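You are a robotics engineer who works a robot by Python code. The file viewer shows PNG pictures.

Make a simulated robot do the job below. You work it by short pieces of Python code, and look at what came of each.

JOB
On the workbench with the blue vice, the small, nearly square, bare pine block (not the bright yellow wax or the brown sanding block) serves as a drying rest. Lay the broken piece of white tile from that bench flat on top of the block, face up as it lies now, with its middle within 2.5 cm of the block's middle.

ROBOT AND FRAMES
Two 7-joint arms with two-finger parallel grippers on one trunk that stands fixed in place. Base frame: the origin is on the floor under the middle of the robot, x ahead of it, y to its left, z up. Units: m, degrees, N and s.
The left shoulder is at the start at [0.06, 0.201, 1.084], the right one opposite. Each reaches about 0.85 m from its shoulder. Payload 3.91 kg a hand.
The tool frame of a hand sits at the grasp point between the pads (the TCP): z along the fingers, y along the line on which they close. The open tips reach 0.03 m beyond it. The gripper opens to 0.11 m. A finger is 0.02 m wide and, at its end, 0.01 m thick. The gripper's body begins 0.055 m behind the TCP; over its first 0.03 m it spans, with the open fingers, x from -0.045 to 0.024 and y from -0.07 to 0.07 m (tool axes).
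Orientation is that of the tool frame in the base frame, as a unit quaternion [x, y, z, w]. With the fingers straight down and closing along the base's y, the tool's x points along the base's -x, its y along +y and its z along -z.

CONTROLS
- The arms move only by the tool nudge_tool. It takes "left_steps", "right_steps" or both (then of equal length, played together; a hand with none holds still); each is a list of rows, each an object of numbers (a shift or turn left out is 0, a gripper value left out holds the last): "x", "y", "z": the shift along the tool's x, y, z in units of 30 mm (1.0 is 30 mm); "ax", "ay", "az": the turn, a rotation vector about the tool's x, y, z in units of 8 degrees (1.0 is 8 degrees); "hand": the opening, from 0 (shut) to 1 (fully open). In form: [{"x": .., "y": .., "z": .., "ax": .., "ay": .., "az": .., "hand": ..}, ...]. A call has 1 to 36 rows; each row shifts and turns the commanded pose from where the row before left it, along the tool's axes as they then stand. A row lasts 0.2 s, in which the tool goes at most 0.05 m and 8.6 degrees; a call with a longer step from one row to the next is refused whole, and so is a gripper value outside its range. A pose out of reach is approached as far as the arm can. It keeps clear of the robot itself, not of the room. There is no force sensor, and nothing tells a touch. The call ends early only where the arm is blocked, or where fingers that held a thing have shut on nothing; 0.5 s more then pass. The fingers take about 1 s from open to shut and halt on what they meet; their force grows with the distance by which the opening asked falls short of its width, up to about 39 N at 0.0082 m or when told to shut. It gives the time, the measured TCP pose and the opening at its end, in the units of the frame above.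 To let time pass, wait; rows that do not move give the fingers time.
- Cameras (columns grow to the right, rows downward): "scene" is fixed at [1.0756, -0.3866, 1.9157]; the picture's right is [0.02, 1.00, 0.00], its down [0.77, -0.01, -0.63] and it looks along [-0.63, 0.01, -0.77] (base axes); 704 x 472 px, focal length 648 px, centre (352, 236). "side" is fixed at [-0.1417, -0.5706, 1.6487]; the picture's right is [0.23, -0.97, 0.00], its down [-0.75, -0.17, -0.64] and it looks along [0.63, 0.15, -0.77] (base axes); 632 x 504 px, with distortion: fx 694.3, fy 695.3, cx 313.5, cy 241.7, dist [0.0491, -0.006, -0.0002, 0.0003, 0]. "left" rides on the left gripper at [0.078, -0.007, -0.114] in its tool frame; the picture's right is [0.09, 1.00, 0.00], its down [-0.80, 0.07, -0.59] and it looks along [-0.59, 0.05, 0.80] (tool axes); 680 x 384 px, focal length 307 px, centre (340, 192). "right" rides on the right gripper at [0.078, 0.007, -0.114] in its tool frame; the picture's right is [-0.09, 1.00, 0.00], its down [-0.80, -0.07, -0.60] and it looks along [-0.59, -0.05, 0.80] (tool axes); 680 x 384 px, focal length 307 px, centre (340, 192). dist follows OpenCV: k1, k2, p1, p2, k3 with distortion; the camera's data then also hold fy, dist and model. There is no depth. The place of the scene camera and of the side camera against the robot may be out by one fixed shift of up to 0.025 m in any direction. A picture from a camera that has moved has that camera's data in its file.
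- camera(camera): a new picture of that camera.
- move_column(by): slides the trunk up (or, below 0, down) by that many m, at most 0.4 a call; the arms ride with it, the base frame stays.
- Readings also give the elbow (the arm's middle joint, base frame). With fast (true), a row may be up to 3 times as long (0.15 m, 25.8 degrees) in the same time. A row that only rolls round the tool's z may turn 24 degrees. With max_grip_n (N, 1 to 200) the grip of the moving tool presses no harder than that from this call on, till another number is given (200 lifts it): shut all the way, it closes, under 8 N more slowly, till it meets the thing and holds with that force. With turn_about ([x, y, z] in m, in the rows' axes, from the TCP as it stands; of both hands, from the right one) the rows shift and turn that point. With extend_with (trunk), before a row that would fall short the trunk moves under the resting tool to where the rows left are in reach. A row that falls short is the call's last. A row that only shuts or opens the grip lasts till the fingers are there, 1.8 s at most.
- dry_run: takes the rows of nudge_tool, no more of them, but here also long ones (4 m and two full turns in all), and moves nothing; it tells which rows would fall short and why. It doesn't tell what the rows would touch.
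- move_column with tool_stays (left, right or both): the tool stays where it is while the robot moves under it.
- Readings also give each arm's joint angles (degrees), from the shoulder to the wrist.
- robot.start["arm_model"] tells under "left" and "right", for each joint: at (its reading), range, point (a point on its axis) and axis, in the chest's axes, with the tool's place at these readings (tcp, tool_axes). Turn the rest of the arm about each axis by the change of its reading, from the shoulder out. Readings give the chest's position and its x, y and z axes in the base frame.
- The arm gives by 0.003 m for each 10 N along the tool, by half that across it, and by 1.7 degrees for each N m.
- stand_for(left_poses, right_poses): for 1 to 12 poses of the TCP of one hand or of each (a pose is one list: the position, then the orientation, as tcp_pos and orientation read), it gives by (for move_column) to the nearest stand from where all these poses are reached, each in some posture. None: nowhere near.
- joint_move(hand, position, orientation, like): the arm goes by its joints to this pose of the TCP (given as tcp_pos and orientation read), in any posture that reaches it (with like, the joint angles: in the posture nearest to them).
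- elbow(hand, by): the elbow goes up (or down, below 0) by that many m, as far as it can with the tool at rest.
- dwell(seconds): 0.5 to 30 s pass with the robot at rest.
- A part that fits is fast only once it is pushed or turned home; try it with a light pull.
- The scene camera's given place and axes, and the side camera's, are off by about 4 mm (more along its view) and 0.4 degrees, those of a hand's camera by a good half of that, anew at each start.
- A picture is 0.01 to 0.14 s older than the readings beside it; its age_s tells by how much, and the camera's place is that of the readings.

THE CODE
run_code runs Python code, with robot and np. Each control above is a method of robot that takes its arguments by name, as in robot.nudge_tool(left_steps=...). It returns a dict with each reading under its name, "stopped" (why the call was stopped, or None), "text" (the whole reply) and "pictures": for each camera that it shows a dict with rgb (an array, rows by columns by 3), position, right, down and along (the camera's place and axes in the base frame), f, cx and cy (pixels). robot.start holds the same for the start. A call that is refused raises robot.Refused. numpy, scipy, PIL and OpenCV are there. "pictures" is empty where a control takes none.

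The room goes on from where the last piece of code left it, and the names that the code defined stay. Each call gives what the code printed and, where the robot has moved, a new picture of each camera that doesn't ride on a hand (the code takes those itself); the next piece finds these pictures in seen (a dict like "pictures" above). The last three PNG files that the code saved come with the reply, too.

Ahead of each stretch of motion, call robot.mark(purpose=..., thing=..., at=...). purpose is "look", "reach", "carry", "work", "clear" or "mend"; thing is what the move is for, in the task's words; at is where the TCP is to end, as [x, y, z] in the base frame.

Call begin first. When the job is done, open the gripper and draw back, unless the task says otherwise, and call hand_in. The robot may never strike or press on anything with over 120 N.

Request:
begin()

```text
The code runs in /workdir/runs/start0.
t: 0.0
left_tcp_pos: [0.4397, -0.0727, 1.0789]
left_orientation: [0.0, 1.0, 0.0, 0.0]
left_grip_width: 0.1102
left_joint angles: [-43.4, 42.3, -4.7, 77.6, -12.7, 73.5, 44.6]
left_elbow: [0.2261, 0.1398, 1.3723]
right_tcp_pos: [0.3512, -0.3745, 1.1244]
right_orientation: [0.001, 1.0, 0.002, 0.0]
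right_grip_width: 0.1102
right_joint angles: [18.7, -1.4, 3.6, 100.1, -19.8, 76.7, -11.3]
right_elbow: [0.0549, -0.3158, 1.4025]
trunk travel left (down, up): [-0.528, 0.062]
chest position: [0.0022, -0.0009, 1.0838]
chest axes: [[1.0, -0.0002, -0.0015], [0.0002, 1.0, 0.0011], [0.0015, -0.0011, 1.0]]
at 0 s; pictures: scene, side
```

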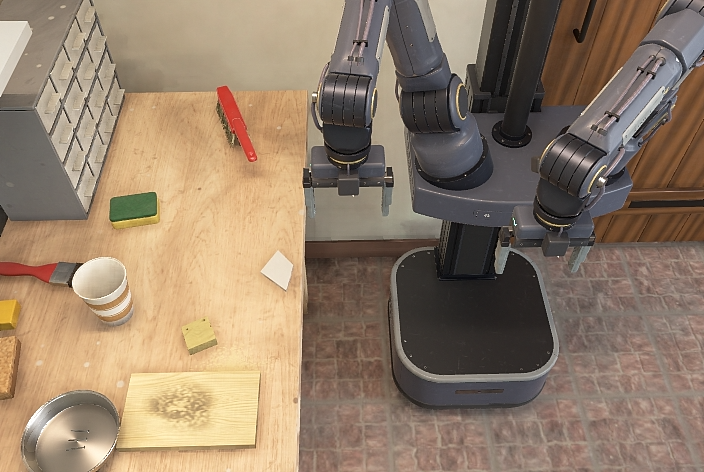

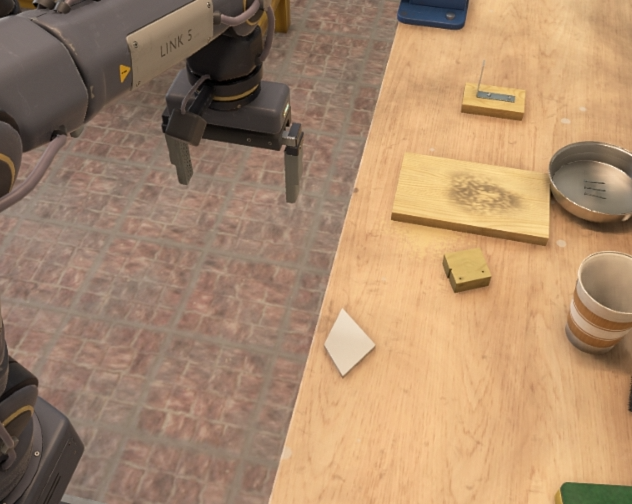

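```python
from PIL import Image
import cv2
print(robot.start.keys())
P=robot.start['pictures']
for k,p in P.items():
    print(k,{a:b for a,b in p.items() if a!='rgb'})
def crop(p,box,s,name):
    im=Image.fromarray(np.asarray(p['rgb']).astype(np.uint8)).crop(box)
    im=im.resize((im.width*s,im.height*s),Image.BICUBIC); im.save(name)
crop(P['scene'],(160,230,320,370),6,'a.png')
crop(P['side'],(310,230,510,390),5,'b.png')
r=robot.camera(camera='right')
print(r['text'])
pr=r['pictures']['right']
print({a:b for a,b in pr.items() if a!='rgb'})
crop(pr,(0,0,680,384),2,'c.png')
print(robot.start['arm_model'])
```

```text
dict_keys(['stopped', 'text', 't', 'left_tcp_pos', 'left_orientation', 'left_grip_width', 'left_joint angles', 'left_elbow', 'right_tcp_pos', 'right_orientation', 'right_grip_width', 'right_joint angles', 'right_elbow', 'trunk travel left (down, up)', 'chest position', 'chest axes', 'pictures', 'arm_model'])
scene {'position': array([ 1.0756, -0.3866,  1.9157]), 'right': array([0.0186, 0.9998, 0.    ]), 'down': array([ 0.7735, -0.0144, -0.6337]), 'along': array([-0.6335,  0.0118, -0.7736]), 'f': 648.4, 'cx': 352.0, 'cy': 236.0, 'age_s': 0.078}
right {'position': array([ 0.2742, -0.3691,  1.2386]), 'right': array([8.93e-02, 9.96e-01, 8.00e-04]), 'down': array([ 0.8018, -0.0723,  0.5931]), 'along': array([ 0.5908, -0.0523, -0.8052]), 'f': 307.0, 'cx': 340.0, 'cy': 192.0, 'age_s': 0.097}
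left {'position': array([ 0.3634, -0.0796,  1.1924]), 'right': array([-8.89e-02,  9.96e-01, -2.00e-04]), 'down': array([0.8004, 0.0716, 0.5952]), 'along': array([ 0.5929,  0.0527, -0.8036]), 'f': 307.0, 'cx': 340.0, 'cy': 192.0, 'age_s': 0.085}
side {'position': array([-0.1417, -0.5706,  1.6487]), 'right': array([ 0.2269, -0.9739,  0.    ]), 'down': array([-0.7462, -0.1739, -0.6426]), 'along': array([ 0.6258,  0.1458, -0.7662]), 'f': 694.3, 'cx': 313.5, 'cy': 241.7, 'fy': 695.3, 'dist': array([ 0.0491, -0.006 , -0.0002,  0.0003,  0.    ]), 'model': 'radial', 'age_s': 0.076}
taken
{'position': array([ 0.2742, -0.3691,  1.2386]), 'right': array([8.93e-02, 9.96e-01, 8.00e-04]), 'down': array([ 0.8018, -0.0723,  0.5931]), 'along': array([ 0.5908, -0.0523, -0.8052]), 'f': 307.0, 'cx': 340.0, 'cy': 192.0, 'age_s': 0.097}
{'left': {'at': [-43.43, 42.32, -4.69, 77.59, -12.72, 73.47, 44.65], 'range': [[-129.0, 129.0], [-84.0, 118.0], [-147.0, 147.0], [2.0, 152.0], [-164.0, 164.0], [-115.0, 115.0], [-172.0, 172.0]], 'point': [[0.0586, 0.1472, -0.151], [0.0584, 0.2026, 0.0001], [0.1079, 0.1843, 0.0867], [0.2233, 0.1416, 0.2888], [0.2915, 0.0743, 0.2608], [0.4364, -0.0688, 0.2012], [0.4366, -0.0689, 0.1312]], 'axis': [[-0.0014, 0.3439, 0.939], [0.6878, 0.6819, -0.2488], [-0.4877, 0.1803, -0.8542], [0.6416, 0.7376, -0.2106], [-0.683, 0.6743, 0.2808], [0.7027, 0.7115, 0.0008], [-0.0032, 0.0021, 1.0]], 'slides': [False, False, False, False, False, False, False], 'tcp': [0.437, -0.0692, -0.0038], 'tool_axes': [[-1.0, 0.0, -0.0032], [0.0, 1.0, -0.0021], [0.0032, -0.0021, -1.0]]}, 'right': {'at': [18.68, -1.42, 3.57, 100.1, -19.77, 76.66, -11.28], 'range': [[-129.0, 129.0], [-84.0, 118.0], [-147.0, 147.0], [2.0, 152.0], [-164.0, 164.0], [-115.0, 115.0], [-172.0, 172.0]], 'point': [[0.0586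, -0.1452, -0.1507], [0.0584, -0.2003, 0.0005], [0.0559, -0.2342, 0.0961], [0.05, -0.3133, 0.319], [0.1454, -0.3323, 0.2961], [0.3479, -0.3728, 0.2476], [0.348, -0.3728, 0.1776]], 'axis': [[0.0014, 0.3419, -0.9398], [0.3198, 0.8902, 0.3244], [-0.0248, -0.3344, 0.9421], [0.2602, 0.9078, 0.329], [0.9546, -0.1907, -0.2288], [0.1958, 0.9806, -0.0003], [0.0019, -0.0007, -1.0]], 'slides': [False, False, False, False, False, False, False], 'tcp': [0.3483, -0.3729, 0.0426], 'tool_axes': [[-1.0, 0.0003, -0.0019], [0.0003, 1.0, -0.0007], [0.0019, -0.0007, -1.0]]}}
at 0 s; pictures: a.png, b.png, c.png
```

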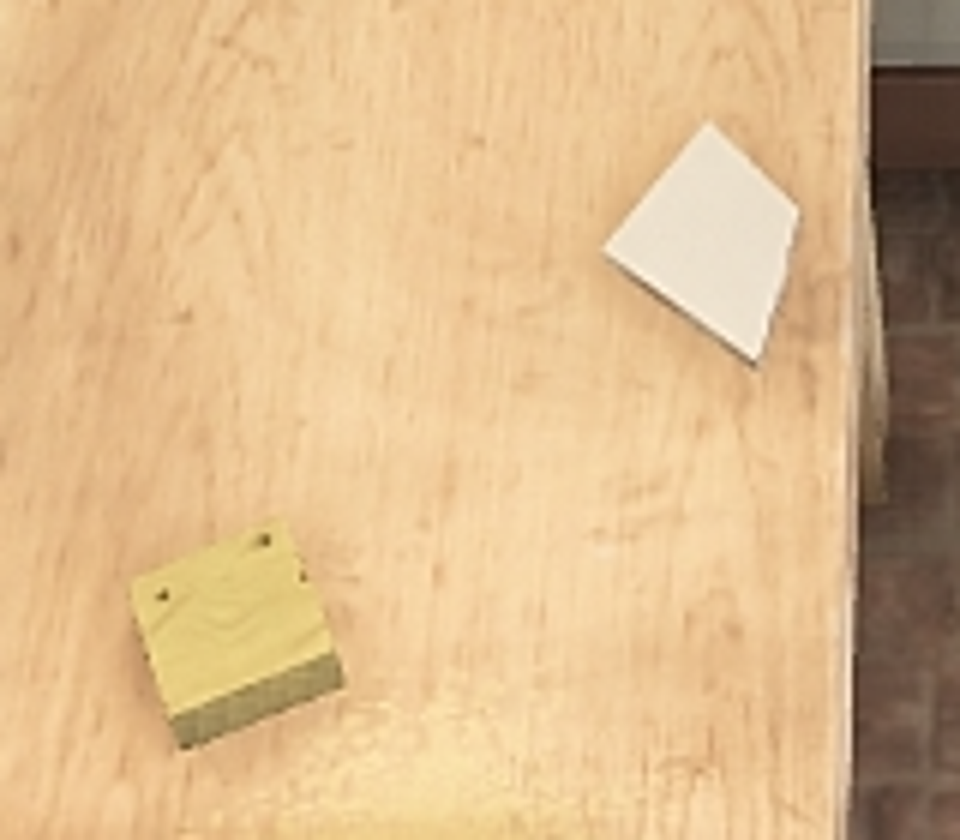

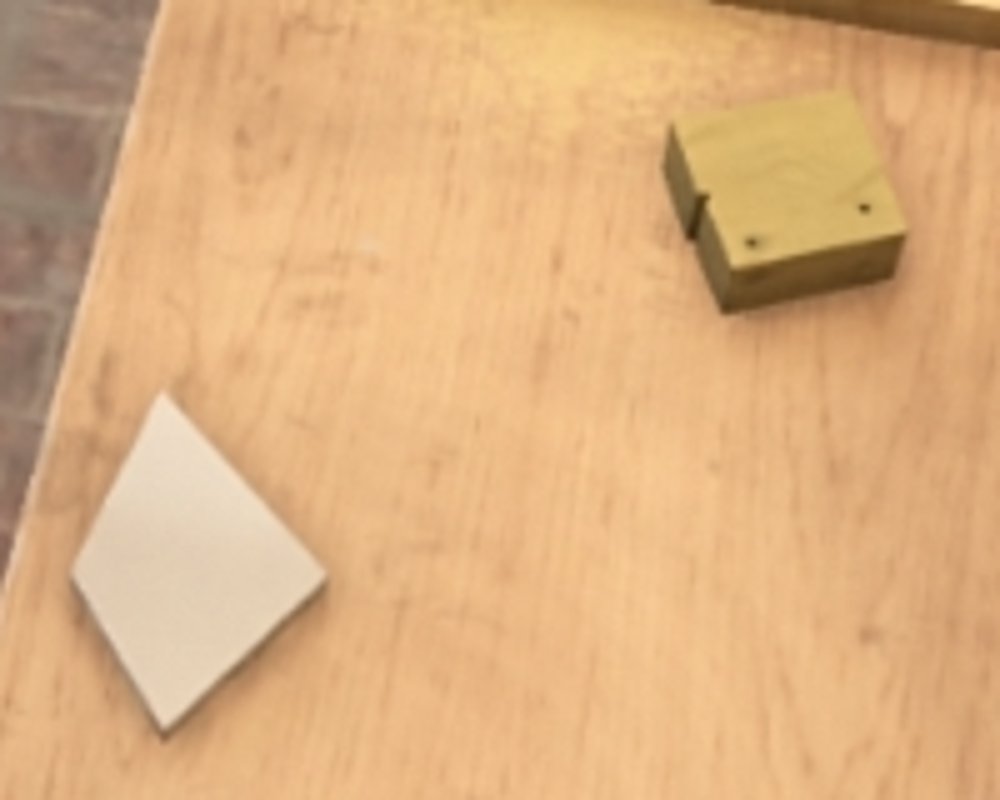

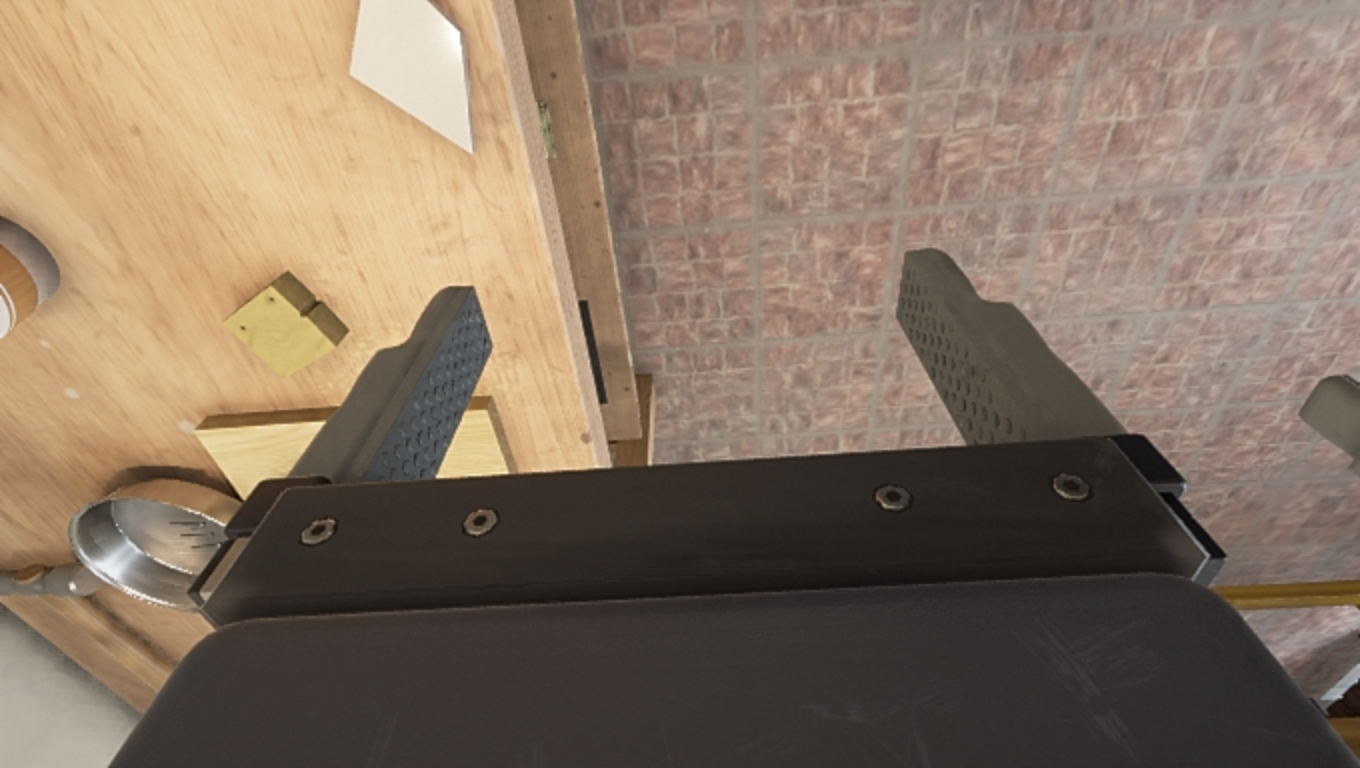

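```python
def ray(p,u,v):
    if 'dist' in p:
        K=np.array([[p['f'],0,p['cx']],[0,p['fy'],p['cy']],[0,0,1]])
        x,y=cv2.undistortPoints(np.array([[[u,v]]],float),K,np.array(p['dist'])).ravel()
    else:
        x=(u-p['cx'])/p['f']; y=(v-p['cy'])/p['f']
    d=np.array(p['along'])+x*np.array(p['right'])+y*np.array(p['down'])
    return np.array(p['position']),d/np.linalg.norm(d)
def tri(rs):
    A=np.zeros((3,3));b=np.zeros(3)
    for o,d in rs:
        M=np.eye(3)-np.outer(d,d);A+=M;b+=M@o
    X=np.linalg.solve(A,b)
    return X,[np.linalg.norm(np.cross(X-o,d)) for o,d in rs]
def atz(r,z):
    o,d=r; return o+d*(z-o[2])/d[2]
def proj(p,X):
    v=np.array(X)-p['position']; z=v@p['along']; x=v@p['right']/z; y=v@p['down']/z
    if 'dist' in p:
        k1,k2,p1,p2,k3=p['dist']; r2=x*x+y*y; s=1+k1*r2+k2*r2*r2
        x,y=x*s+2*p1*x*y+p2*(r2+2*x*x),y*s+p1*(r2+2*y*y)+2*p2*x*y
    return np.array([p['cx']+p['f']*x,p['cy']+p.get('fy',p['f'])*y])
S=lambda u,v:ray(P['scene'],160+u/6,230+v/6)
D=lambda u,v:ray(P['side'],310+u/5,230+v/5)
R_=lambda u,v:ray(pr,u/2,v/2)
np.set_printoptions(precision=4,suppress=True)
pts={'tA':[S(709,122),D(164,731)],'tB':[S(800,211),D(71,577),R_(461,33)],'tC':[S(757,362),D(163,391),R_(472,152)],'tD':[S(604,248),D(327,577),R_(350,72)],
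'b1':[S(132,583),D(906,232),R_(223,323)],'b2':[S(283,520),D(730,268),R_(270,284)],'b3':[S(334,650),D(671,123),R_(335,346)],'b4':[S(173,717),D(848,89),R_(283,378)],
'h1':[S(163,596),D(865,208),R_(242,327)],'h2':[S(264,540),D(752,242),R_(273,300)]}
for k,rs in pts.items():
    print(k,'S+D',*tri(rs[:2]))
    if len(rs)>2:
        print('    S+R',*tri([rs[0],rs[2]]));print('    D+R',*tri(rs[1:]))
print('bot',tri([D(724,314),R_(288,270)]),tri([S(345,686),R_(349,330)]))
```

```text
tA S+D [ 0.2743 -0.5148  0.8961] [np.float64(0.0044052682057695814), np.float64(0.00440526820576945)]
tB S+D [ 0.3115 -0.4832  0.8959] [np.float64(0.0042877181984594896), np.float64(0.004287718198459442)]
    S+R [ 0.3047 -0.4857  0.8839] [np.float64(0.003057062958638147), np.float64(0.003057062958638276)]
    D+R [ 0.3051 -0.4783  0.9026] [np.float64(0.0021089914784831534), np.float64(0.0021089914784831925)]
tC S+D [ 0.3715 -0.4945  0.8965] [np.float64(0.004257432143559623), np.float64(0.004257432143559675)]
    S+R [ 0.363  -0.4976  0.8816] [np.float64(0.002794537738184702), np.float64(0.002794537738184815)]
    D+R [ 0.3603 -0.489   0.9065] [np.float64(0.003957992129160762), np.float64(0.003957992129160763)]
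tD S+D [ 0.3259 -0.546   0.8964] [np.float64(0.004402163009529554), np.float64(0.0044021630095293935)]
    S+R [ 0.3171 -0.5501  0.8812] [np.float64(0.002950376607804471), np.float64(0.002950376607804478)]
    D+R [ 0.318  -0.5395  0.9023] [np.float64(0.003761299818186737), np.float64(0.0037612998181867623)]
b1 S+D [ 0.458  -0.6772  0.9096] [np.float64(0.0035862810144720327), np.float64(0.003586281014471727)]
    S+R [ 0.4504 -0.6835  0.8953] [np.float64(0.0017768116606258076), np.float64(0.0017768116606257996)]
    D+R [ 0.4483 -0.6712  0.9117] [np.float64(0.0056854160600920975), np.float64(0.0056854160600921305)]
b2 S+D [ 0.4361 -0.6339  0.9089] [np.float64(0.004497751359307985), np.float64(0.004497751359308292)]
    S+R [ 0.4272 -0.641   0.8932] [np.float64(0.00158368981268896), np.float64(0.0015836898126889685)]
    D+R [ 0.4235 -0.6268  0.915 ] [np.float64(0.005681135255786901), np.float64(0.0056811352557869284)]
b3 S+D [ 0.4817 -0.6134  0.9091] [np.float64(0.004411287763582612), np.float64(0.004411287763582586)]
    S+R [ 0.4744 -0.6193  0.8947] [np.float64(0.0019433363896443972), np.float64(0.0019433363896446734)]
    D+R [ 0.4693 -0.607   0.9143] [np.float64(0.005503348732790944), np.float64(0.00550334873279101)]
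b4 S+D [ 0.5039 -0.6584  0.9099] [np.float64(0.0035985834566807143), np.float64(0.00359858345668077)]
    S+R [ 0.4963 -0.665   0.8952] [np.float64(0.0012797806564090284), np.float64(0.0012797806564092793)]
    D+R [ 0.4917 -0.6526  0.9135] [np.float64(0.006194691059704289), np.float64(0.006194691059704241)]
h1 S+D [ 0.4632 -0.6665  0.9103] [np.float64(0.004131943074318289), np.float64(0.0041319430743183725)]
    S+R [ 0.4548 -0.6735  0.8946] [np.float64(0.0018758888268731403), np.float64(0.0018758888268730395)]
    D+R [ 0.4517 -0.6597  0.9136] [np.float64(0.006214464071856411), np.float64(0.006214464071856446)]
h2 S+D [ 0.4444 -0.6385  0.911 ] [np.float64(0.004344316559733049), np.float64(0.004344316559733057)]
    S+R [ 0.4368 -0.6441  0.8957] [np.float64(0.0029026718628765843), np.float64(0.0029026718628765522)]
    D+R [ 0.435  -0.6318  0.9128] [np.float64(0.005695472240273127), np.float64(0.0056954722402729864)]
bot (array([ 0.425 , -0.6283,  0.8931]), [np.float64(0.005744114398254695), np.float64(0.005744114398254545)]) (array([ 0.4748, -0.6193,  0.8738]), [np.float64(0.0020183732529310146), np.float64(0.0020183732529309452)])
at 0 s; pictures: none, as the robot has not moved
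```

```python
from PIL import ImageDraw
from scipy.spatial.transform import Rotation as Rot
def tipcorners(pos,q,w):
    Rm=Rot.from_quat(q).as_matrix()
    return [[np.array(pos)+Rm@np.array([x,s*y,0.03]) for x,y in [(-.01,w/2),(.01,w/2),(.01,w/2+.01),(-.01,w/2+.01)]] for s in (1,-1)]
def over(p,box,s,polys,name):
    im=Image.fromarray(np.asarray(p['rgb']).astype(np.uint8)).crop(box)
    im=im.resize((im.width*s,im.height*s),Image.BICUBIC); d=ImageDraw.Draw(im)
    for pl in polys:
        uv=[tuple((proj(p,X)-np.array(box[:2]))*s) for X in pl]
        d.line(uv+[uv[0]],fill=(255,0,0),width=1)
    im.save(name)
st=robot.start
tr=tipcorners(st['right_tcp_pos'],st['right_orientation'],.1102); tl=tipcorners(st['left_tcp_pos'],st['left_orientation'],.1102)
over(P['scene'],(290,150,410,230),10,tr,'a.png')
over(P['side'],(150,110,320,220),7,tr,'b.png')
over(P['scene'],(480,210,610,290),9,tl,'c.png')
for pl in tr: print([proj(pr,X)*2 for X in pl])
```

```text
[array([893.3599, 312.6504]), array([902.8345, 242.7625]), array([943.7552, 239.5069]), array([931.3049, 309.8602])]
[array([491.1983, 342.2216]), array([470.4171, 277.1649]), array([432.7846, 280.1589]), array([456.0958, 344.8027])]
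at 0 s; pictures: a.png, b.png, c.png
```

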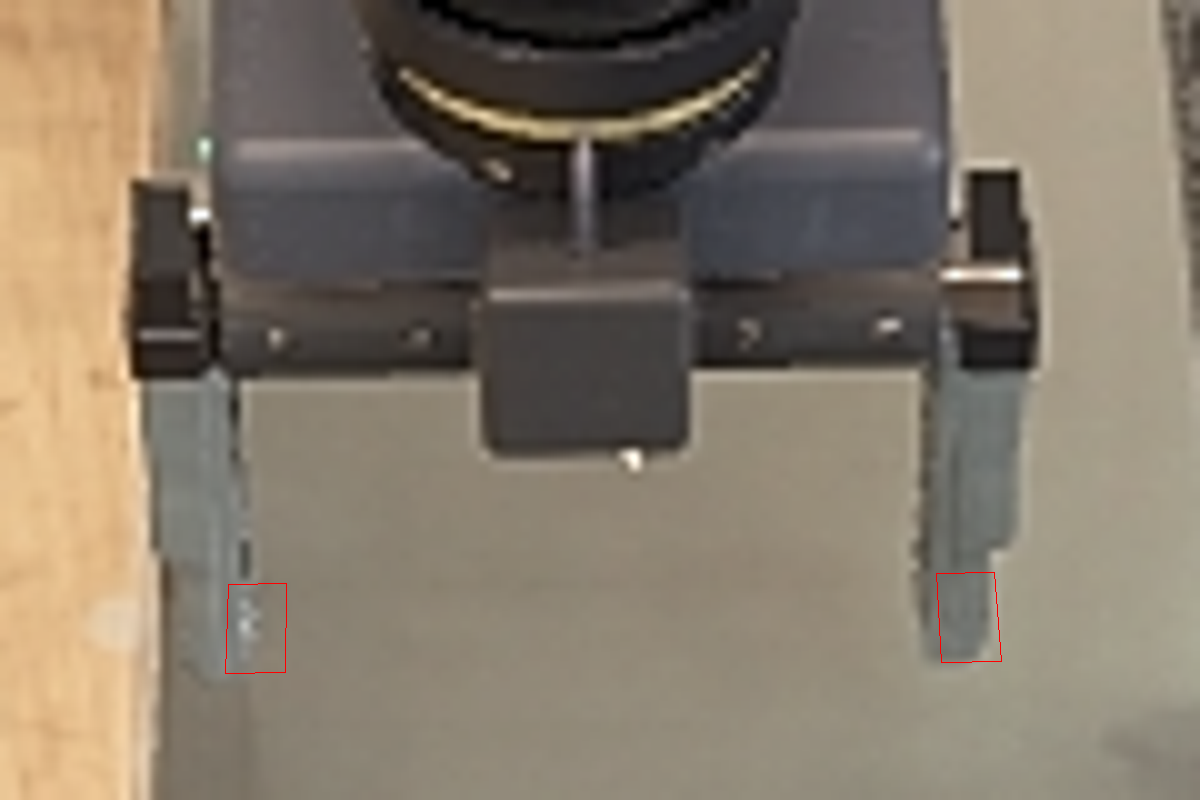

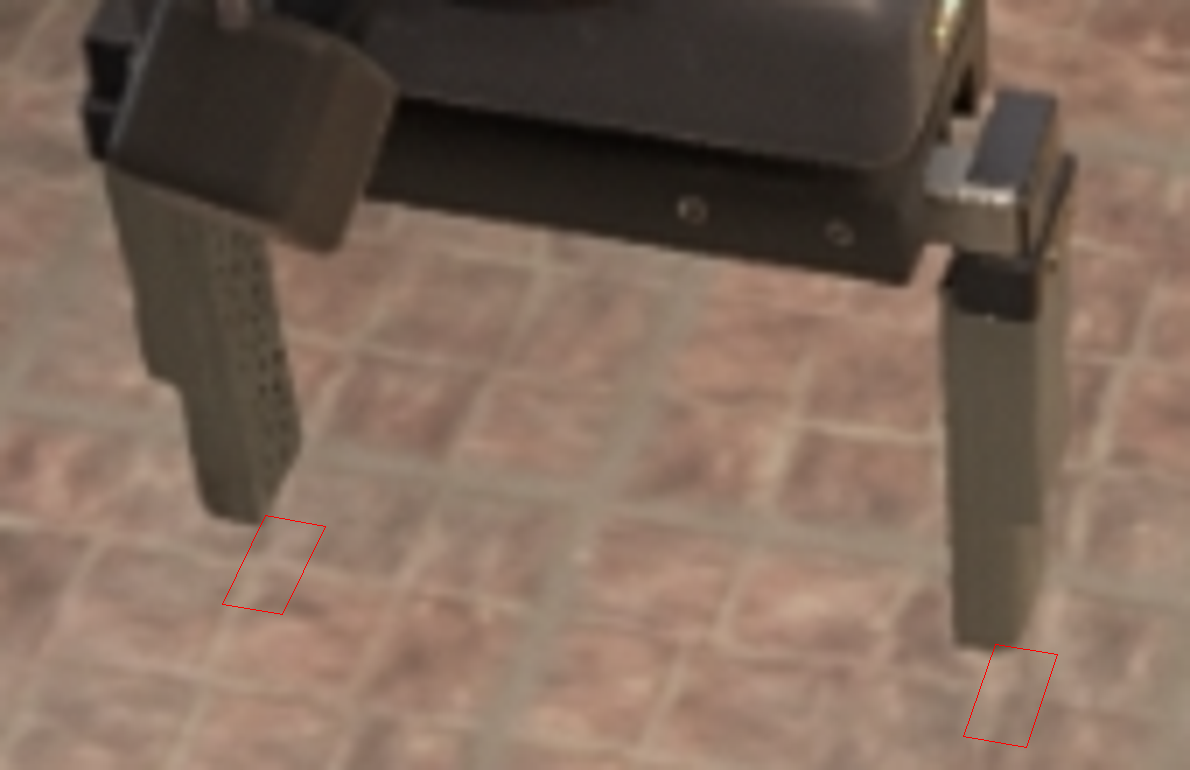

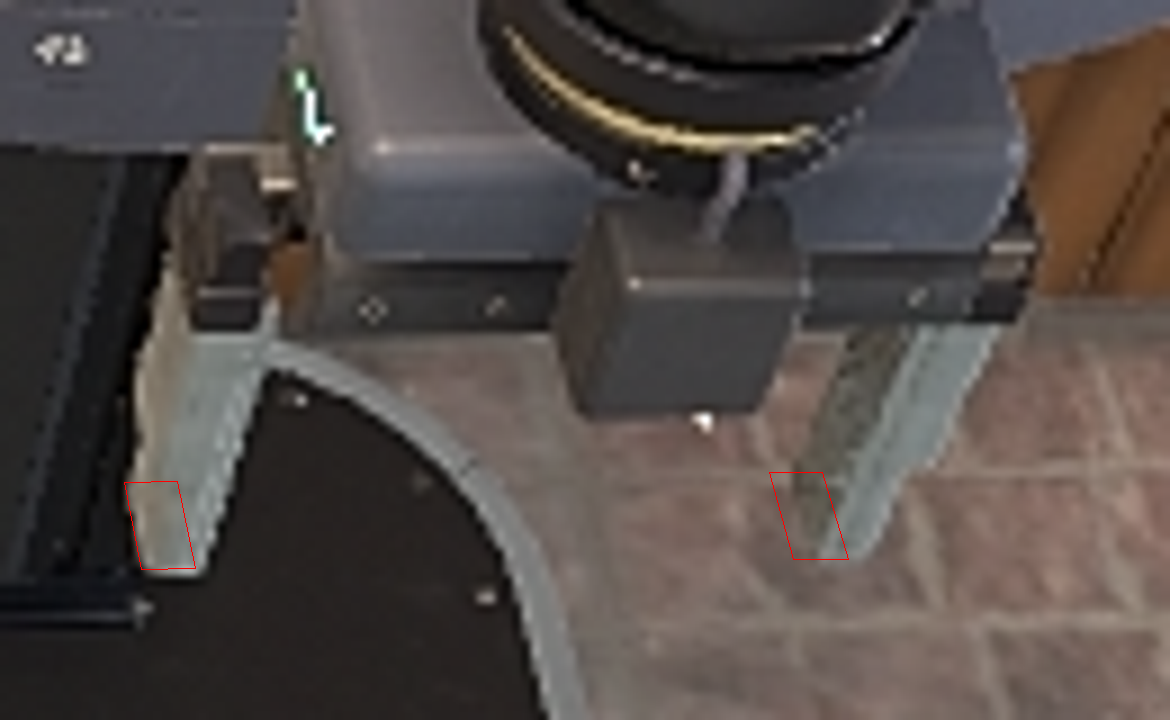

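```python
from scipy.optimize import least_squares
from scipy.spatial.transform import Slerp
s_=lambda u,v:('scene',160+u/6,230+v/6)
d_=lambda u,v:('side',310+u/5,230+v/5)
r_=lambda u,v:('r0',u/2,v/2)
obs={'tA':[s_(709,122),d_(164,731)],'tB':[s_(800,211),d_(71,577),r_(461,33)],'tC':[s_(757,362),d_(163,391),r_(472,152)],'tD':[s_(604,248),d_(327,577),r_(350,72)],
'b1':[s_(132,583),d_(906,232),r_(223,323)],'b2':[s_(283,520),d_(730,268),r_(270,284)],'b3':[s_(334,650),d_(671,123),r_(335,346)],'b4':[s_(173,717),d_(848,89),r_(283,378)],
'h1':[s_(163,596),d_(865,208),r_(242,327)],'h2':[s_(264,540),d_(752,242),r_(273,300)],
'bb2':[d_(724,314),r_(288,270)],'bb3':[s_(345,686),r_(349,330)]}
mid=lambda a,b:(a+b)/2
known=[(mid(tr[0][0],tr[0][3]),'scene',290+955/10,150+663/10),(mid(tr[1][0],tr[1][3]),'scene',290+216/10,150+678/10),
(mid(tl[0][0],tl[0][3]),'scene',480+840/9,210+563/9),(mid(tl[1][0],tl[1][3]),'scene',480+174/9,210+576/9),
(mid(tr[0][1],tr[0][2]),'side',150+232/7,110+521/7),(mid(tr[1][1],tr[1][2]),'side',150+986/7,110+650/7)]
cams={'scene':P['scene'],'side':P['side'],'r0':pr}
def adj(p,dp,dr):
    q=dict(p); M=np.array([p['right'],p['down'],p['along']]).T
    q['position']=np.array(p['position'])+M@dp
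    M2=M@Rot.from_rotvec(dr).as_matrix()
    q['right'],q['down'],q['along']=M2.T
    return q
def bundle():
    keys=list(obs)
    X0=np.concatenate([tri([ray(cams[c],u,v) for c,u,v in obs[k]])[0] for k in keys])
    def mk(x):
        C={}
        for c,p in cams.items():
            i={'scene':3,'side':9}.get(c,15)
            C[c]=adj(p,x[i:i+3],x[i+3:i+6])
            if i<15: C[c]['position']=C[c]['position']+x[:3]
        return C
    def res(x):
        C=mk(x); r=[x[:3]/.012]
        for i,k in((3,1),(9,1),(15,.55)):
            r+=[x[i:i+3]/(k*np.array([.003,.003,.005])),x[i+3:i+6]/(k*np.radians(.3))]
        for j,k in enumerate(keys):
            for c,u,v in obs[k]: r.append((proj(C[c],x[21+3*j:24+3*j])-[u,v])/.5)
        for X,c,u,v in known: r.append((proj(C[c],X)-[u,v])/(.9 if c in('scene','side') else 1.5))
        return np.concatenate(r)
    s=least_squares(res,np.concatenate([np.zeros(21),X0]))
    sd=np.sqrt(np.diag(np.linalg.inv(s.jac.T@s.jac)))
    print('cost',s.cost,'\n',s.x[:21].reshape(-1,3))
    Q={k:s.x[21+3*j:24+3*j] for j,k in enumerate(keys)}
    for j,k in enumerate(keys): print(k,Q[k],sd[21+3*j:24+3*j])
    return Q,mk(s.x)
Q,C=bundle()
print('cup rim',tri([ray(C['scene'],100,279),ray(C['side'],614,283)]))
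def rows_for(p0,q0,poses,hands=None):
    rows=[];p=np.array(p0);Rm=Rot.from_quat(q0)
    for i,(pn,Rn) in enumerate(poses):
        d=Rm.inv().apply(pn-p)/.03; a=np.degrees((Rm.inv()*Rn).as_rotvec())/8
        row=dict(zip(['x','y','z','ax','ay','az'],map(float,[*d,*a])))
        if hands is not None and hands[i] is not None: row['hand']=float(hands[i])
        rows.append(row);p=np.array(pn);Rm=Rn
    return rows
def bez(cp,t):
    cp=[np.array(c,float) for c in cp]
    while len(cp)>1: cp=[a*(1-t)+b*t for a,b in zip(cp,cp[1:])]
    return cp[0]
def path(cp,R0,R1,n):
    sl=Slerp([0,1],Rot.concatenate([R0,R1])); out=[]
    for i in range(1,n+1):
        t=i/n; t=.4*t+.6*(3*t*t-2*t**3); t=min(t,1)
        out.append((bez(cp,t),sl(t)))
    return out
def down(yaw): return Rot.from_euler('z',yaw,degrees=True)*Rot.from_quat([0,1,0,0])
def centroid(V):
    V=np.array(V)[:,:2];W=np.roll(V,-1,0);c=V[:,0]*W[:,1]-W[:,0]*V[:,1]
    return ((V+W)*c[:,None]).sum(0)/(3*c.sum())
ang=lambda v:np.degrees(np.arctan2(v[1],v[0]))
tc=centroid([Q[k] for k in('tA','tB','tC','tD')]); bc=centroid([Q[k] for k in('b1','b2','b3','b4')])
yaw=(ang(Q['tB']-Q['tA'])+ang(Q['tC']-Q['tD']))/2
print(tc,bc,yaw,ang(Q['tB']-Q['tA']),ang(Q['tC']-Q['tD']))
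p0=np.array(st['right_tcp_pos']);q0=st['right_orientation']
hov=np.array([*tc,.955])
ps=path([p0,[*tc,1.06],hov],Rot.from_quat(q0),down(yaw),10)
rows=rows_for(p0,q0,ps,[.75]*10)
print(robot.dry_run(right_steps=rows_for(p0,q0,ps+[(np.array([*tc,.905]),down(yaw)),(np.array([*tc,.97]),down(yaw)),(np.array([*bc,.97]),down(yaw)),(np.array([*bc,.925]),down(yaw)),(np.array([*bc,1.05]),down(yaw))]))['text'])
```

```text
cost 13.23512007708146 
 [[-0.0099 -0.0003 -0.0122]
 [ 0.0006 -0.0013  0.0045]
 [-0.0002  0.0036  0.0051]
 [ 0.001  -0.0007  0.0029]
 [ 0.0011  0.0031  0.003 ]
 [-0.0004 -0.0004 -0.0013]
 [ 0.0015  0.0015 -0.002 ]]
tA [ 0.265  -0.5134  0.887 ] [0.0013 0.0012 0.002 ]
tB [ 0.3034 -0.4822  0.8862] [0.0011 0.001  0.0019]
tC [ 0.3614 -0.4935  0.887 ] [0.0011 0.0011 0.0018]
tD [ 0.3161 -0.5446  0.8872] [0.0012 0.0012 0.0019]
b1 [ 0.4466 -0.676   0.9013] [0.0014 0.0016 0.0019]
b2 [ 0.4239 -0.633   0.9009] [0.0013 0.0014 0.0018]
b3 [ 0.4702 -0.6126  0.9006] [0.0013 0.0014 0.0018]
b4 [ 0.4917 -0.6577  0.9016] [0.0014 0.0015 0.0019]
h1 [ 0.4511 -0.6653  0.9017] [0.0014 0.0016 0.0018]
h2 [ 0.4336 -0.6369  0.9016] [0.0013 0.0015 0.0018]
bb2 [ 0.4244 -0.6338  0.88  ] [0.0015 0.0016 0.0022]
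bb3 [ 0.4707 -0.6128  0.8801] [0.0014 0.0015 0.002 ]
cup rim (array([ 0.3993, -0.8035,  0.9869]), [np.float64(0.0021083887089379427), np.float64(0.0021083887089377923)])
[ 0.3126 -0.5097] [ 0.4581 -0.6446] 43.77367905926637 39.127443727337514 48.41991439119523
every row is in reach
at 0 s; pictures: scene, side
```

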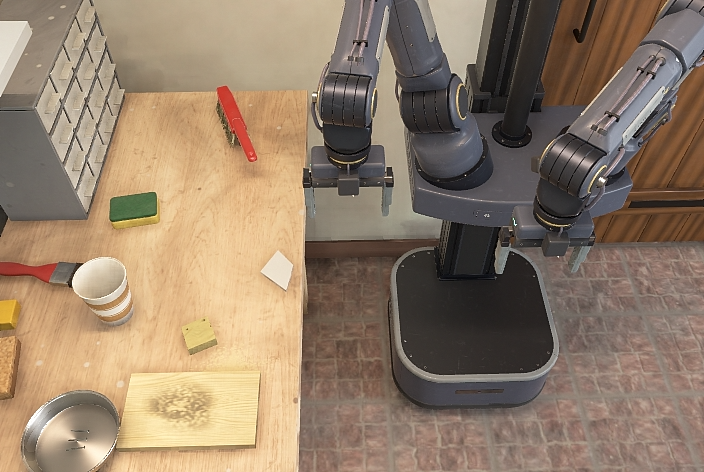

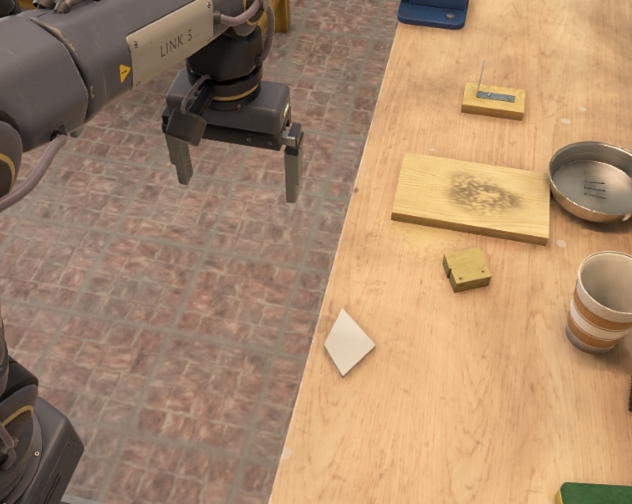

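```python
def graspxy(Q,tc,yaw):
    n=np.array([-np.sin(np.radians(yaw)),np.cos(np.radians(yaw))]); ts=[]
    for a,b in(('tA','tB'),('tD','tC')):
        t=np.linalg.solve(np.array([n,-(Q[b]-Q[a])[:2]]).T,Q[a][:2]-tc); ts.append(t[0]); print(a,b,t)
    return tc+n*np.mean(ts)
g=graspxy(Q,tc,yaw)
hov=np.array([*g,.95])
ps=path([p0,[*g,1.06],hov],Rot.from_quat(q0),down(yaw),10)
robot.mark(purpose='reach',thing='broken piece of white tile',at=[float(g[0]),float(g[1]),0.911])
r=robot.nudge_tool(right_steps=rows_for(p0,q0,ps,[.75]*10))
print(r['text']); print(hov,down(yaw).as_quat())
r1=r
p1=robot.camera(camera='right')['pictures']['right']
T=[Q[k] for k in('tA','tB','tC','tD')];B=[Q[k] for k in('b1','b2','b3','b4')]
over(p1,(0,0,680,384),2,[T,B],'a.png')
```

```text
tA tB [0.0273 0.7496]
tD tC [-0.0258  0.3178]
t: 3.1
left_tcp_pos: [0.4397, -0.0727, 1.0792]
left_orientation: [0.0, 1.0, 0.001, 0.0]
left_grip_width: 0.1102
left_joint angles: [-43.4, 42.3, -4.7, 77.5, -12.7, 73.6, 44.6]
left_elbow: [0.2261, 0.1398, 1.3723]
right_tcp_pos: [0.3141, -0.5109, 0.9493]
right_orientation: [-0.372, 0.928, -0.001, -0.001]
right_grip_width: 0.0828
right_joint angles: [38.6, 16.1, -9.4, 103.3, -15.2, 46.8, -81.9]
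right_elbow: [0.1318, -0.3655, 1.3717]
right joints allow a turn about the tool's z of: [320.0, -100.0]
trunk travel left (down, up): [-0.528, 0.062]
chest position: [0.0022, -0.0012, 1.0838]
chest axes: [[1.0, 0.0, -0.0015], [0.0, 1.0, 0.0013], [0.0015, -0.0013, 1.0]]
[ 0.3121 -0.5092  0.95  ] [-0.3728  0.9279  0.      0.    ]
at 3 s; pictures: scene, side, a.png
```

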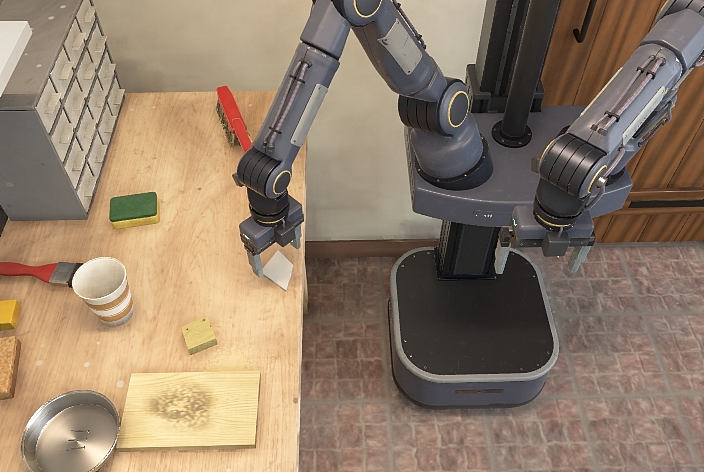

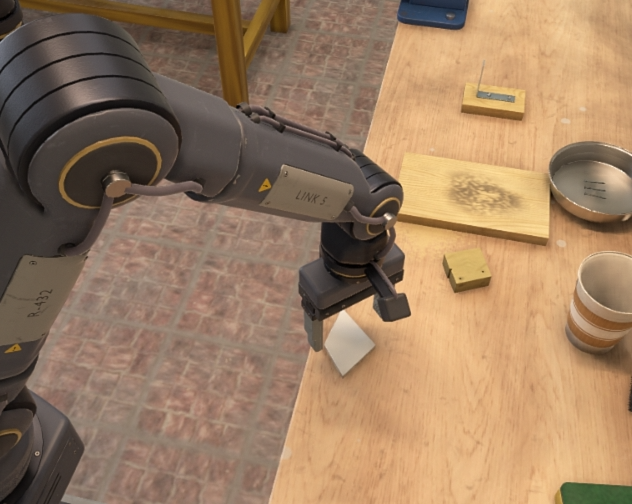

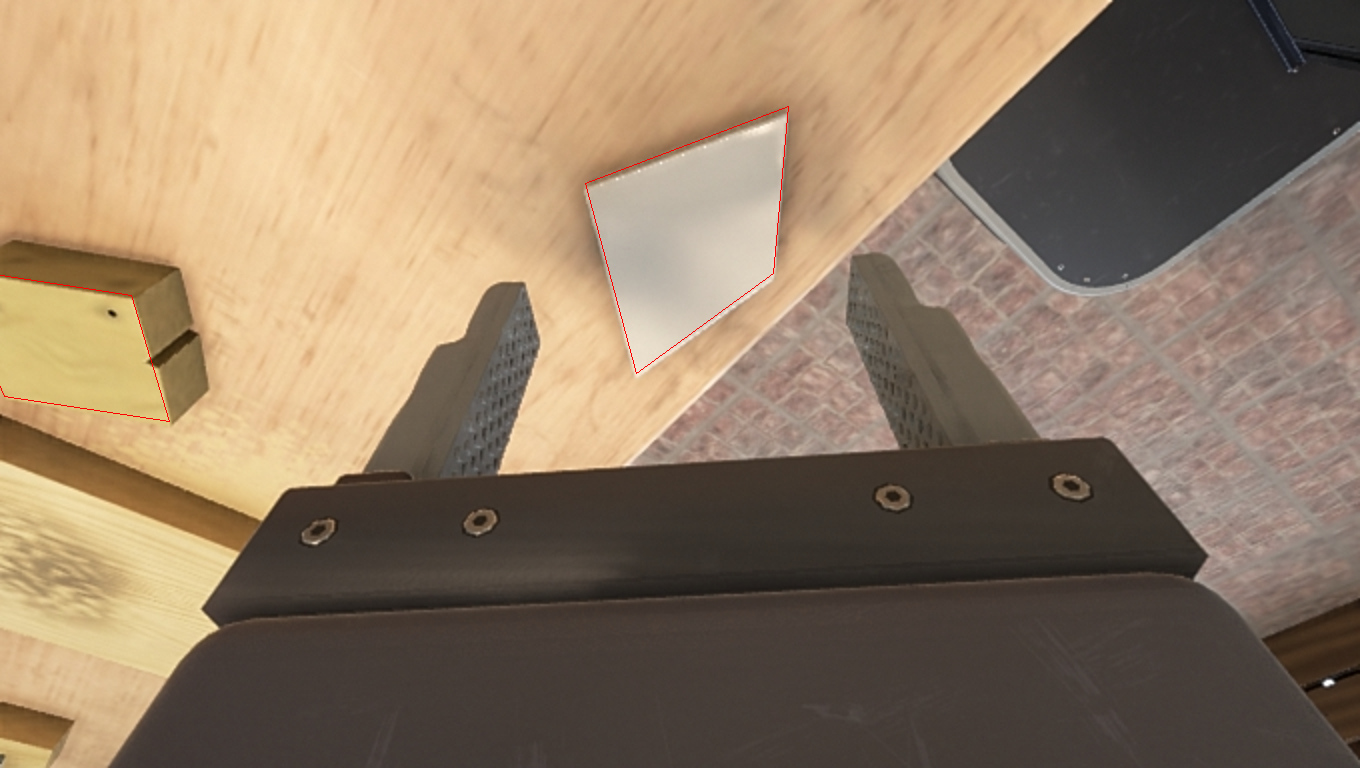

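```python
crop(p1,(280,40,410,200),7,'a.png')
crop(p1,(0,110,120,220),8,'b.png')
t1=tipcorners(r1['right_tcp_pos'],r1['right_orientation'],r1['right_grip_width'])
sd=dict(C['side']);sd['rgb']=seen['side']['rgb']
sc=dict(C['scene']);sc['rgb']=seen['scene']['rgb']
over(sd,(290,290,390,390),8,t1+[T],'c1.png');over(sc,(230,215,310,295),10,t1+[T],'c2.png')
im=Image.new('RGB',(1600,800));im.paste(Image.open('c1.png'),(0,0));im.paste(Image.open('c2.png'),(800,0))
import os;os.remove('c1.png');os.remove('c2.png');im.save('c.png')
print({a:b for a,b in p1.items() if a!='rgb'})
for pl in t1: print([proj(p1,X)*2 for X in pl])
```

```text
{'position': array([ 0.2538, -0.5596,  1.0639]), 'right': array([-0.6246,  0.781 , -0.0005]), 'down': array([0.6292, 0.5035, 0.592 ]), 'along': array([ 0.4626,  0.3694, -0.8059]), 'f': 307.0, 'cx': 340.0, 'cy': 192.0, 'age_s': 0.087}
[array([837.1359, 316.9794]), array([842.2   , 248.0834]), array([882.5108, 244.7867]), array([874.5507, 314.1324])]
[array([536.0316, 339.8907]), array([518.4886, 274.5578]), array([480.5678, 277.6591]), array([500.6835, 342.5804])]
at 3 s; pictures: a.png, b.png, c.png
```

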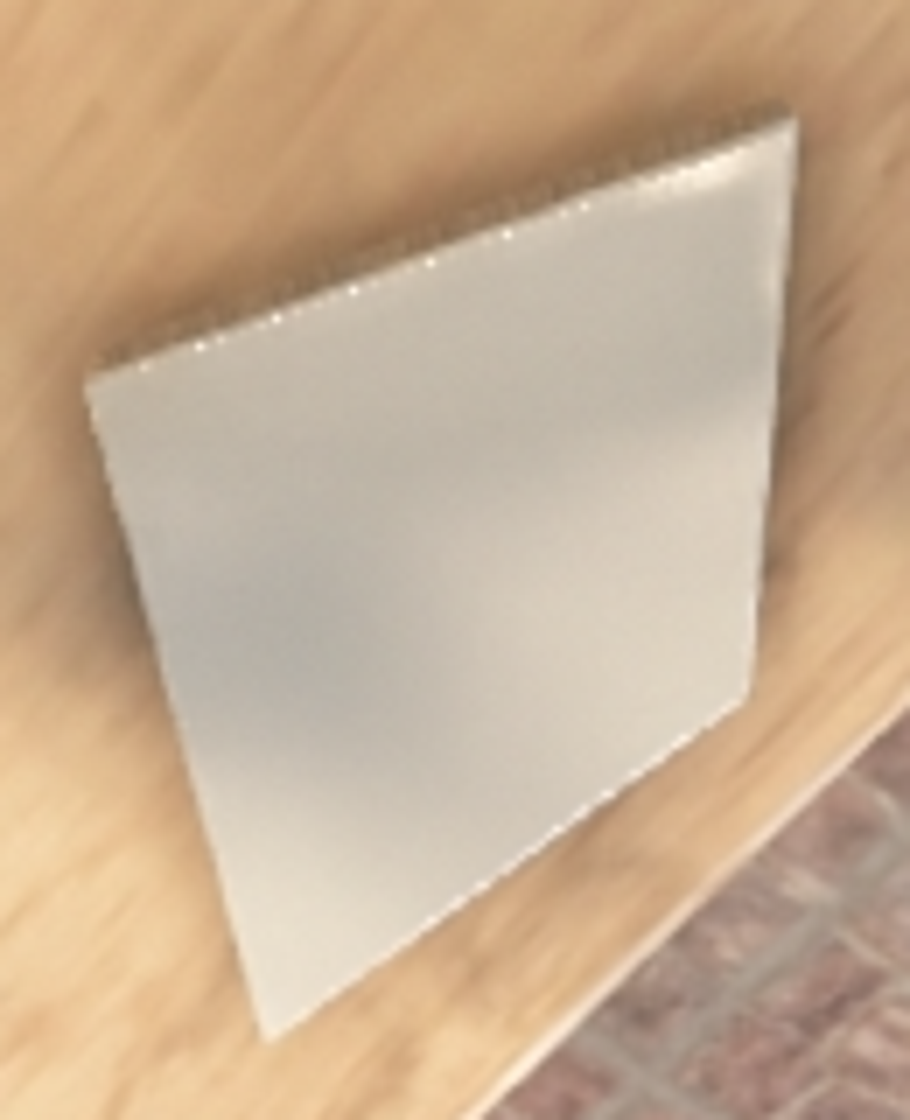

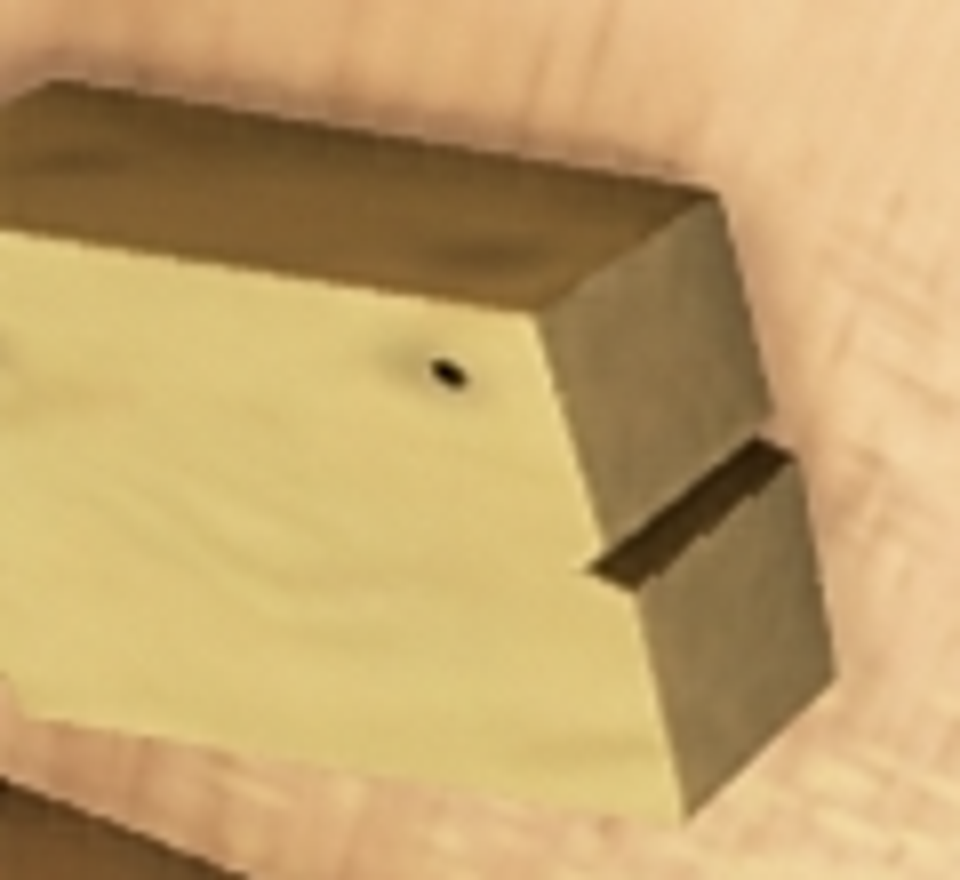

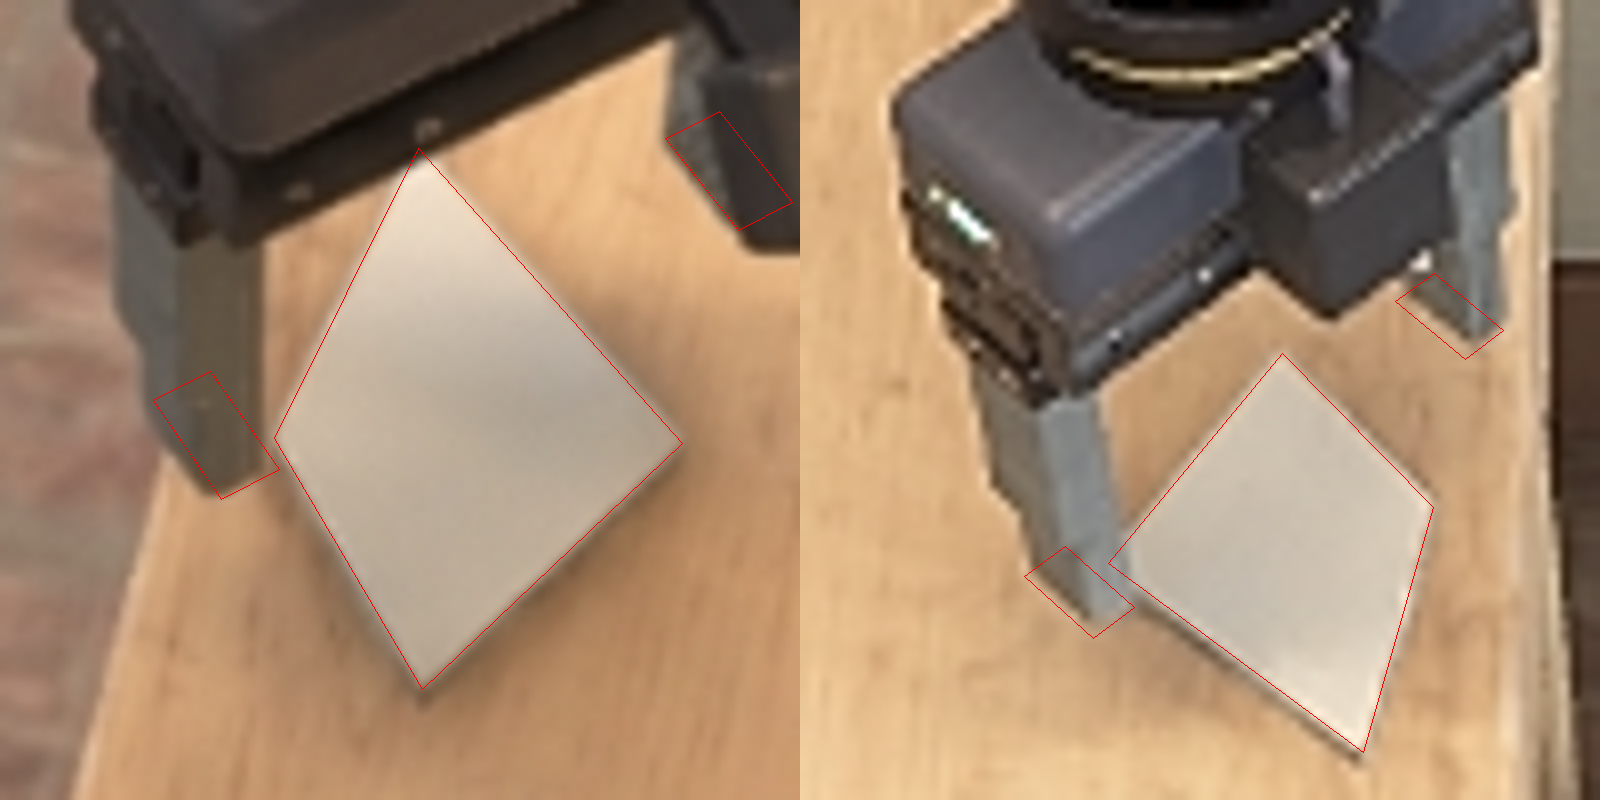

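```python
cams['r1']=p1
a_=lambda u,v:('r1',280+u/7,40+v/7); b_=lambda u,v:('r1',u/8,110+v/8)
obs['tA'].append(a_(798,120));obs['tB'].append(a_(751,698));obs['tC'].append(a_(269,1046));obs['tD'].append(a_(85,384))
obs['b2'].append(b_(537,316));obs['b3'].append(b_(684,826));obs['b4'].append(b_(22,716));obs['h2'].append(b_(449,373))
obs['bb2'].append(b_(718,192));obs['bb3'].append(b_(837,680))
known+=[(mid(t1[0][1],t1[0][2]),'side',290+238/8,290+484/8),(mid(t1[0][0],t1[0][3]),'scene',230+688/10,215+340/10),(mid(t1[1][0],t1[1][3]),'scene',230+315/10,215+614/10)]
Q,C=bundle()
print('with fingers in the hand camera')
k0=list(known)
known+=[(mid(t1[0][0],t1[0][1]),'r1',(847+852)/4,(322+256)/4),(mid(t1[1][0],t1[1][1]),'r1',(540+524)/4,(343+282)/4)]
Q2,C2=bundle()
known=k0
for pl in t1: print([proj(C['r1'],X)*2 for X in pl])
```

```text
cost 21.400728909257552 
 [[-0.0097 -0.0011 -0.0127]
 [ 0.0011 -0.0015  0.005 ]
 [-0.0001  0.0039  0.0039]
 [ 0.0015 -0.0008  0.0033]
 [ 0.0013  0.0015  0.0026]
 [-0.0004 -0.0014 -0.0007]
 [-0.      0.0021 -0.0032]]
tA [ 0.2654 -0.5134  0.8867] [0.0006 0.0006 0.0014]
tB [ 0.3034 -0.4818  0.8863] [0.0006 0.0006 0.0012]
tC [ 0.3615 -0.4931  0.8873] [0.0006 0.0006 0.0012]
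tD [ 0.3168 -0.5447  0.8869] [0.0006 0.0006 0.0012]
b1 [ 0.447  -0.6755  0.9009] [0.0008 0.0008 0.0014]
b2 [ 0.4242 -0.6327  0.9006] [0.0008 0.0007 0.0012]
b3 [ 0.4705 -0.6118  0.901 ] [0.0008 0.0006 0.0012]
b4 [ 0.492  -0.6575  0.9014] [0.0008 0.0007 0.0012]
h1 [ 0.4514 -0.6649  0.9014] [0.0008 0.0008 0.0014]
h2 [ 0.4339 -0.6368  0.9007] [0.0008 0.0007 0.0012]
bb2 [ 0.4247 -0.6332  0.8793] [0.001  0.0007 0.0015]
bb3 [ 0.4709 -0.6118  0.8799] [0.0008 0.0006 0.0013]
with fingers in the hand camera
cost 25.272599666806503 
 [[-0.0094 -0.0004 -0.0126]
 [ 0.0012 -0.0019  0.005 ]
 [-0.0005  0.003   0.0031]
 [ 0.0016 -0.0009  0.0043]
 [ 0.0009  0.0024  0.0018]
 [-0.0015 -0.0015 -0.0002]
 [-0.0011  0.0038 -0.0029]]
tA [ 0.2662 -0.5138  0.8864] [0.0005 0.0005 0.0013]
tB [ 0.304  -0.4822  0.8862] [0.0005 0.0005 0.001 ]
tC [ 0.3621 -0.4935  0.8872] [0.0005 0.0005 0.001 ]
tD [ 0.3175 -0.5451  0.8868] [0.0005 0.0005 0.0011]
b1 [ 0.4475 -0.6757  0.9007] [0.0008 0.0007 0.0013]
b2 [ 0.4247 -0.6329  0.9003] [0.0007 0.0006 0.0011]
b3 [ 0.471  -0.612   0.9008] [0.0008 0.0006 0.0011]
b4 [ 0.4926 -0.6576  0.9011] [0.0008 0.0006 0.0011]
h1 [ 0.452  -0.6651  0.9011] [0.0008 0.0007 0.0013]
h2 [ 0.4344 -0.6369  0.9004] [0.0007 0.0006 0.0011]
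bb2 [ 0.4253 -0.6333  0.8791] [0.001  0.0006 0.0014]
bb3 [ 0.4714 -0.6119  0.8796] [0.0008 0.0006 0.0011]
[array([836.7757, 322.8057]), array([842.0926, 254.672 ]), array([882.1897, 251.5571]), array([874.0045, 320.1147])]
[array([536.7848, 344.4902]), array([519.6515, 279.7204]), array([481.8275, 282.6587]), array([501.5226, 347.0391])]
at 3 s; pictures: none, as the robot has not moved
```

```python
Q,C=Q2,C2
T=[Q[k] for k in('tA','tB','tC','tD')];B=[Q[k] for k in('b1','b2','b3','b4')]
tc=centroid(T);bc=centroid(B)
yaw=(ang(Q['tB']-Q['tA'])+ang(Q['tC']-Q['tD']))/2
g=graspxy(Q,tc,yaw); G=np.array([*g,.9112]);print(tc,bc,yaw,G)
pc=np.array(r1['right_tcp_pos']);qc=r1['right_orientation']
robot.mark(purpose='reach',thing='broken piece of white tile',at=G.tolist())
rows=rows_for(pc,qc,path([pc,[*g,.925],G],Rot.from_quat(qc),down(yaw),4))+[{'hand':0.0}]
r2=robot.nudge_tool(right_steps=rows,max_grip_n=20)
print(r2['text'])
p2=robot.camera(camera='right')['pictures']['right']
crop(p2,(220,60,470,260),5,'a.png')
```

```text
tA tB [0.0275 0.7445]
tD tC [-0.026   0.3217]
[ 0.3136 -0.5099] [ 0.459  -0.6443] 44.456600427226434 [ 0.3131 -0.5094  0.9112]
t: 6.2
left_tcp_pos: [0.4398, -0.0728, 1.0792]
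left_orientation: [0.0, 1.0, 0.001, 0.0]
left_grip_width: 0.1102
left_joint angles: [-43.4, 42.3, -4.7, 77.5, -12.7, 73.6, 44.6]
left_elbow: [0.2261, 0.1398, 1.3723]
right_tcp_pos: [0.3107, -0.5084, 0.9128]
right_orientation: [-0.381, 0.925, 0.0, -0.001]
right_grip_width: 0.055
right_joint angles: [40.2, 20.3, -9.5, 105.0, -15.1, 40.7, -83.2]
right_elbow: [0.1481, -0.3819, 1.3567]
right joints allow a turn about the tool's z of: [320.0, -100.0]
trunk travel left (down, up): [-0.528, 0.062]
chest position: [0.0023, -0.0012, 1.0837]
chest axes: [[1.0, 0.0, -0.0016], [0.0, 1.0, 0.0014], [0.0016, -0.0014, 1.0]]
at 6 s; pictures: scene, side, a.png
```

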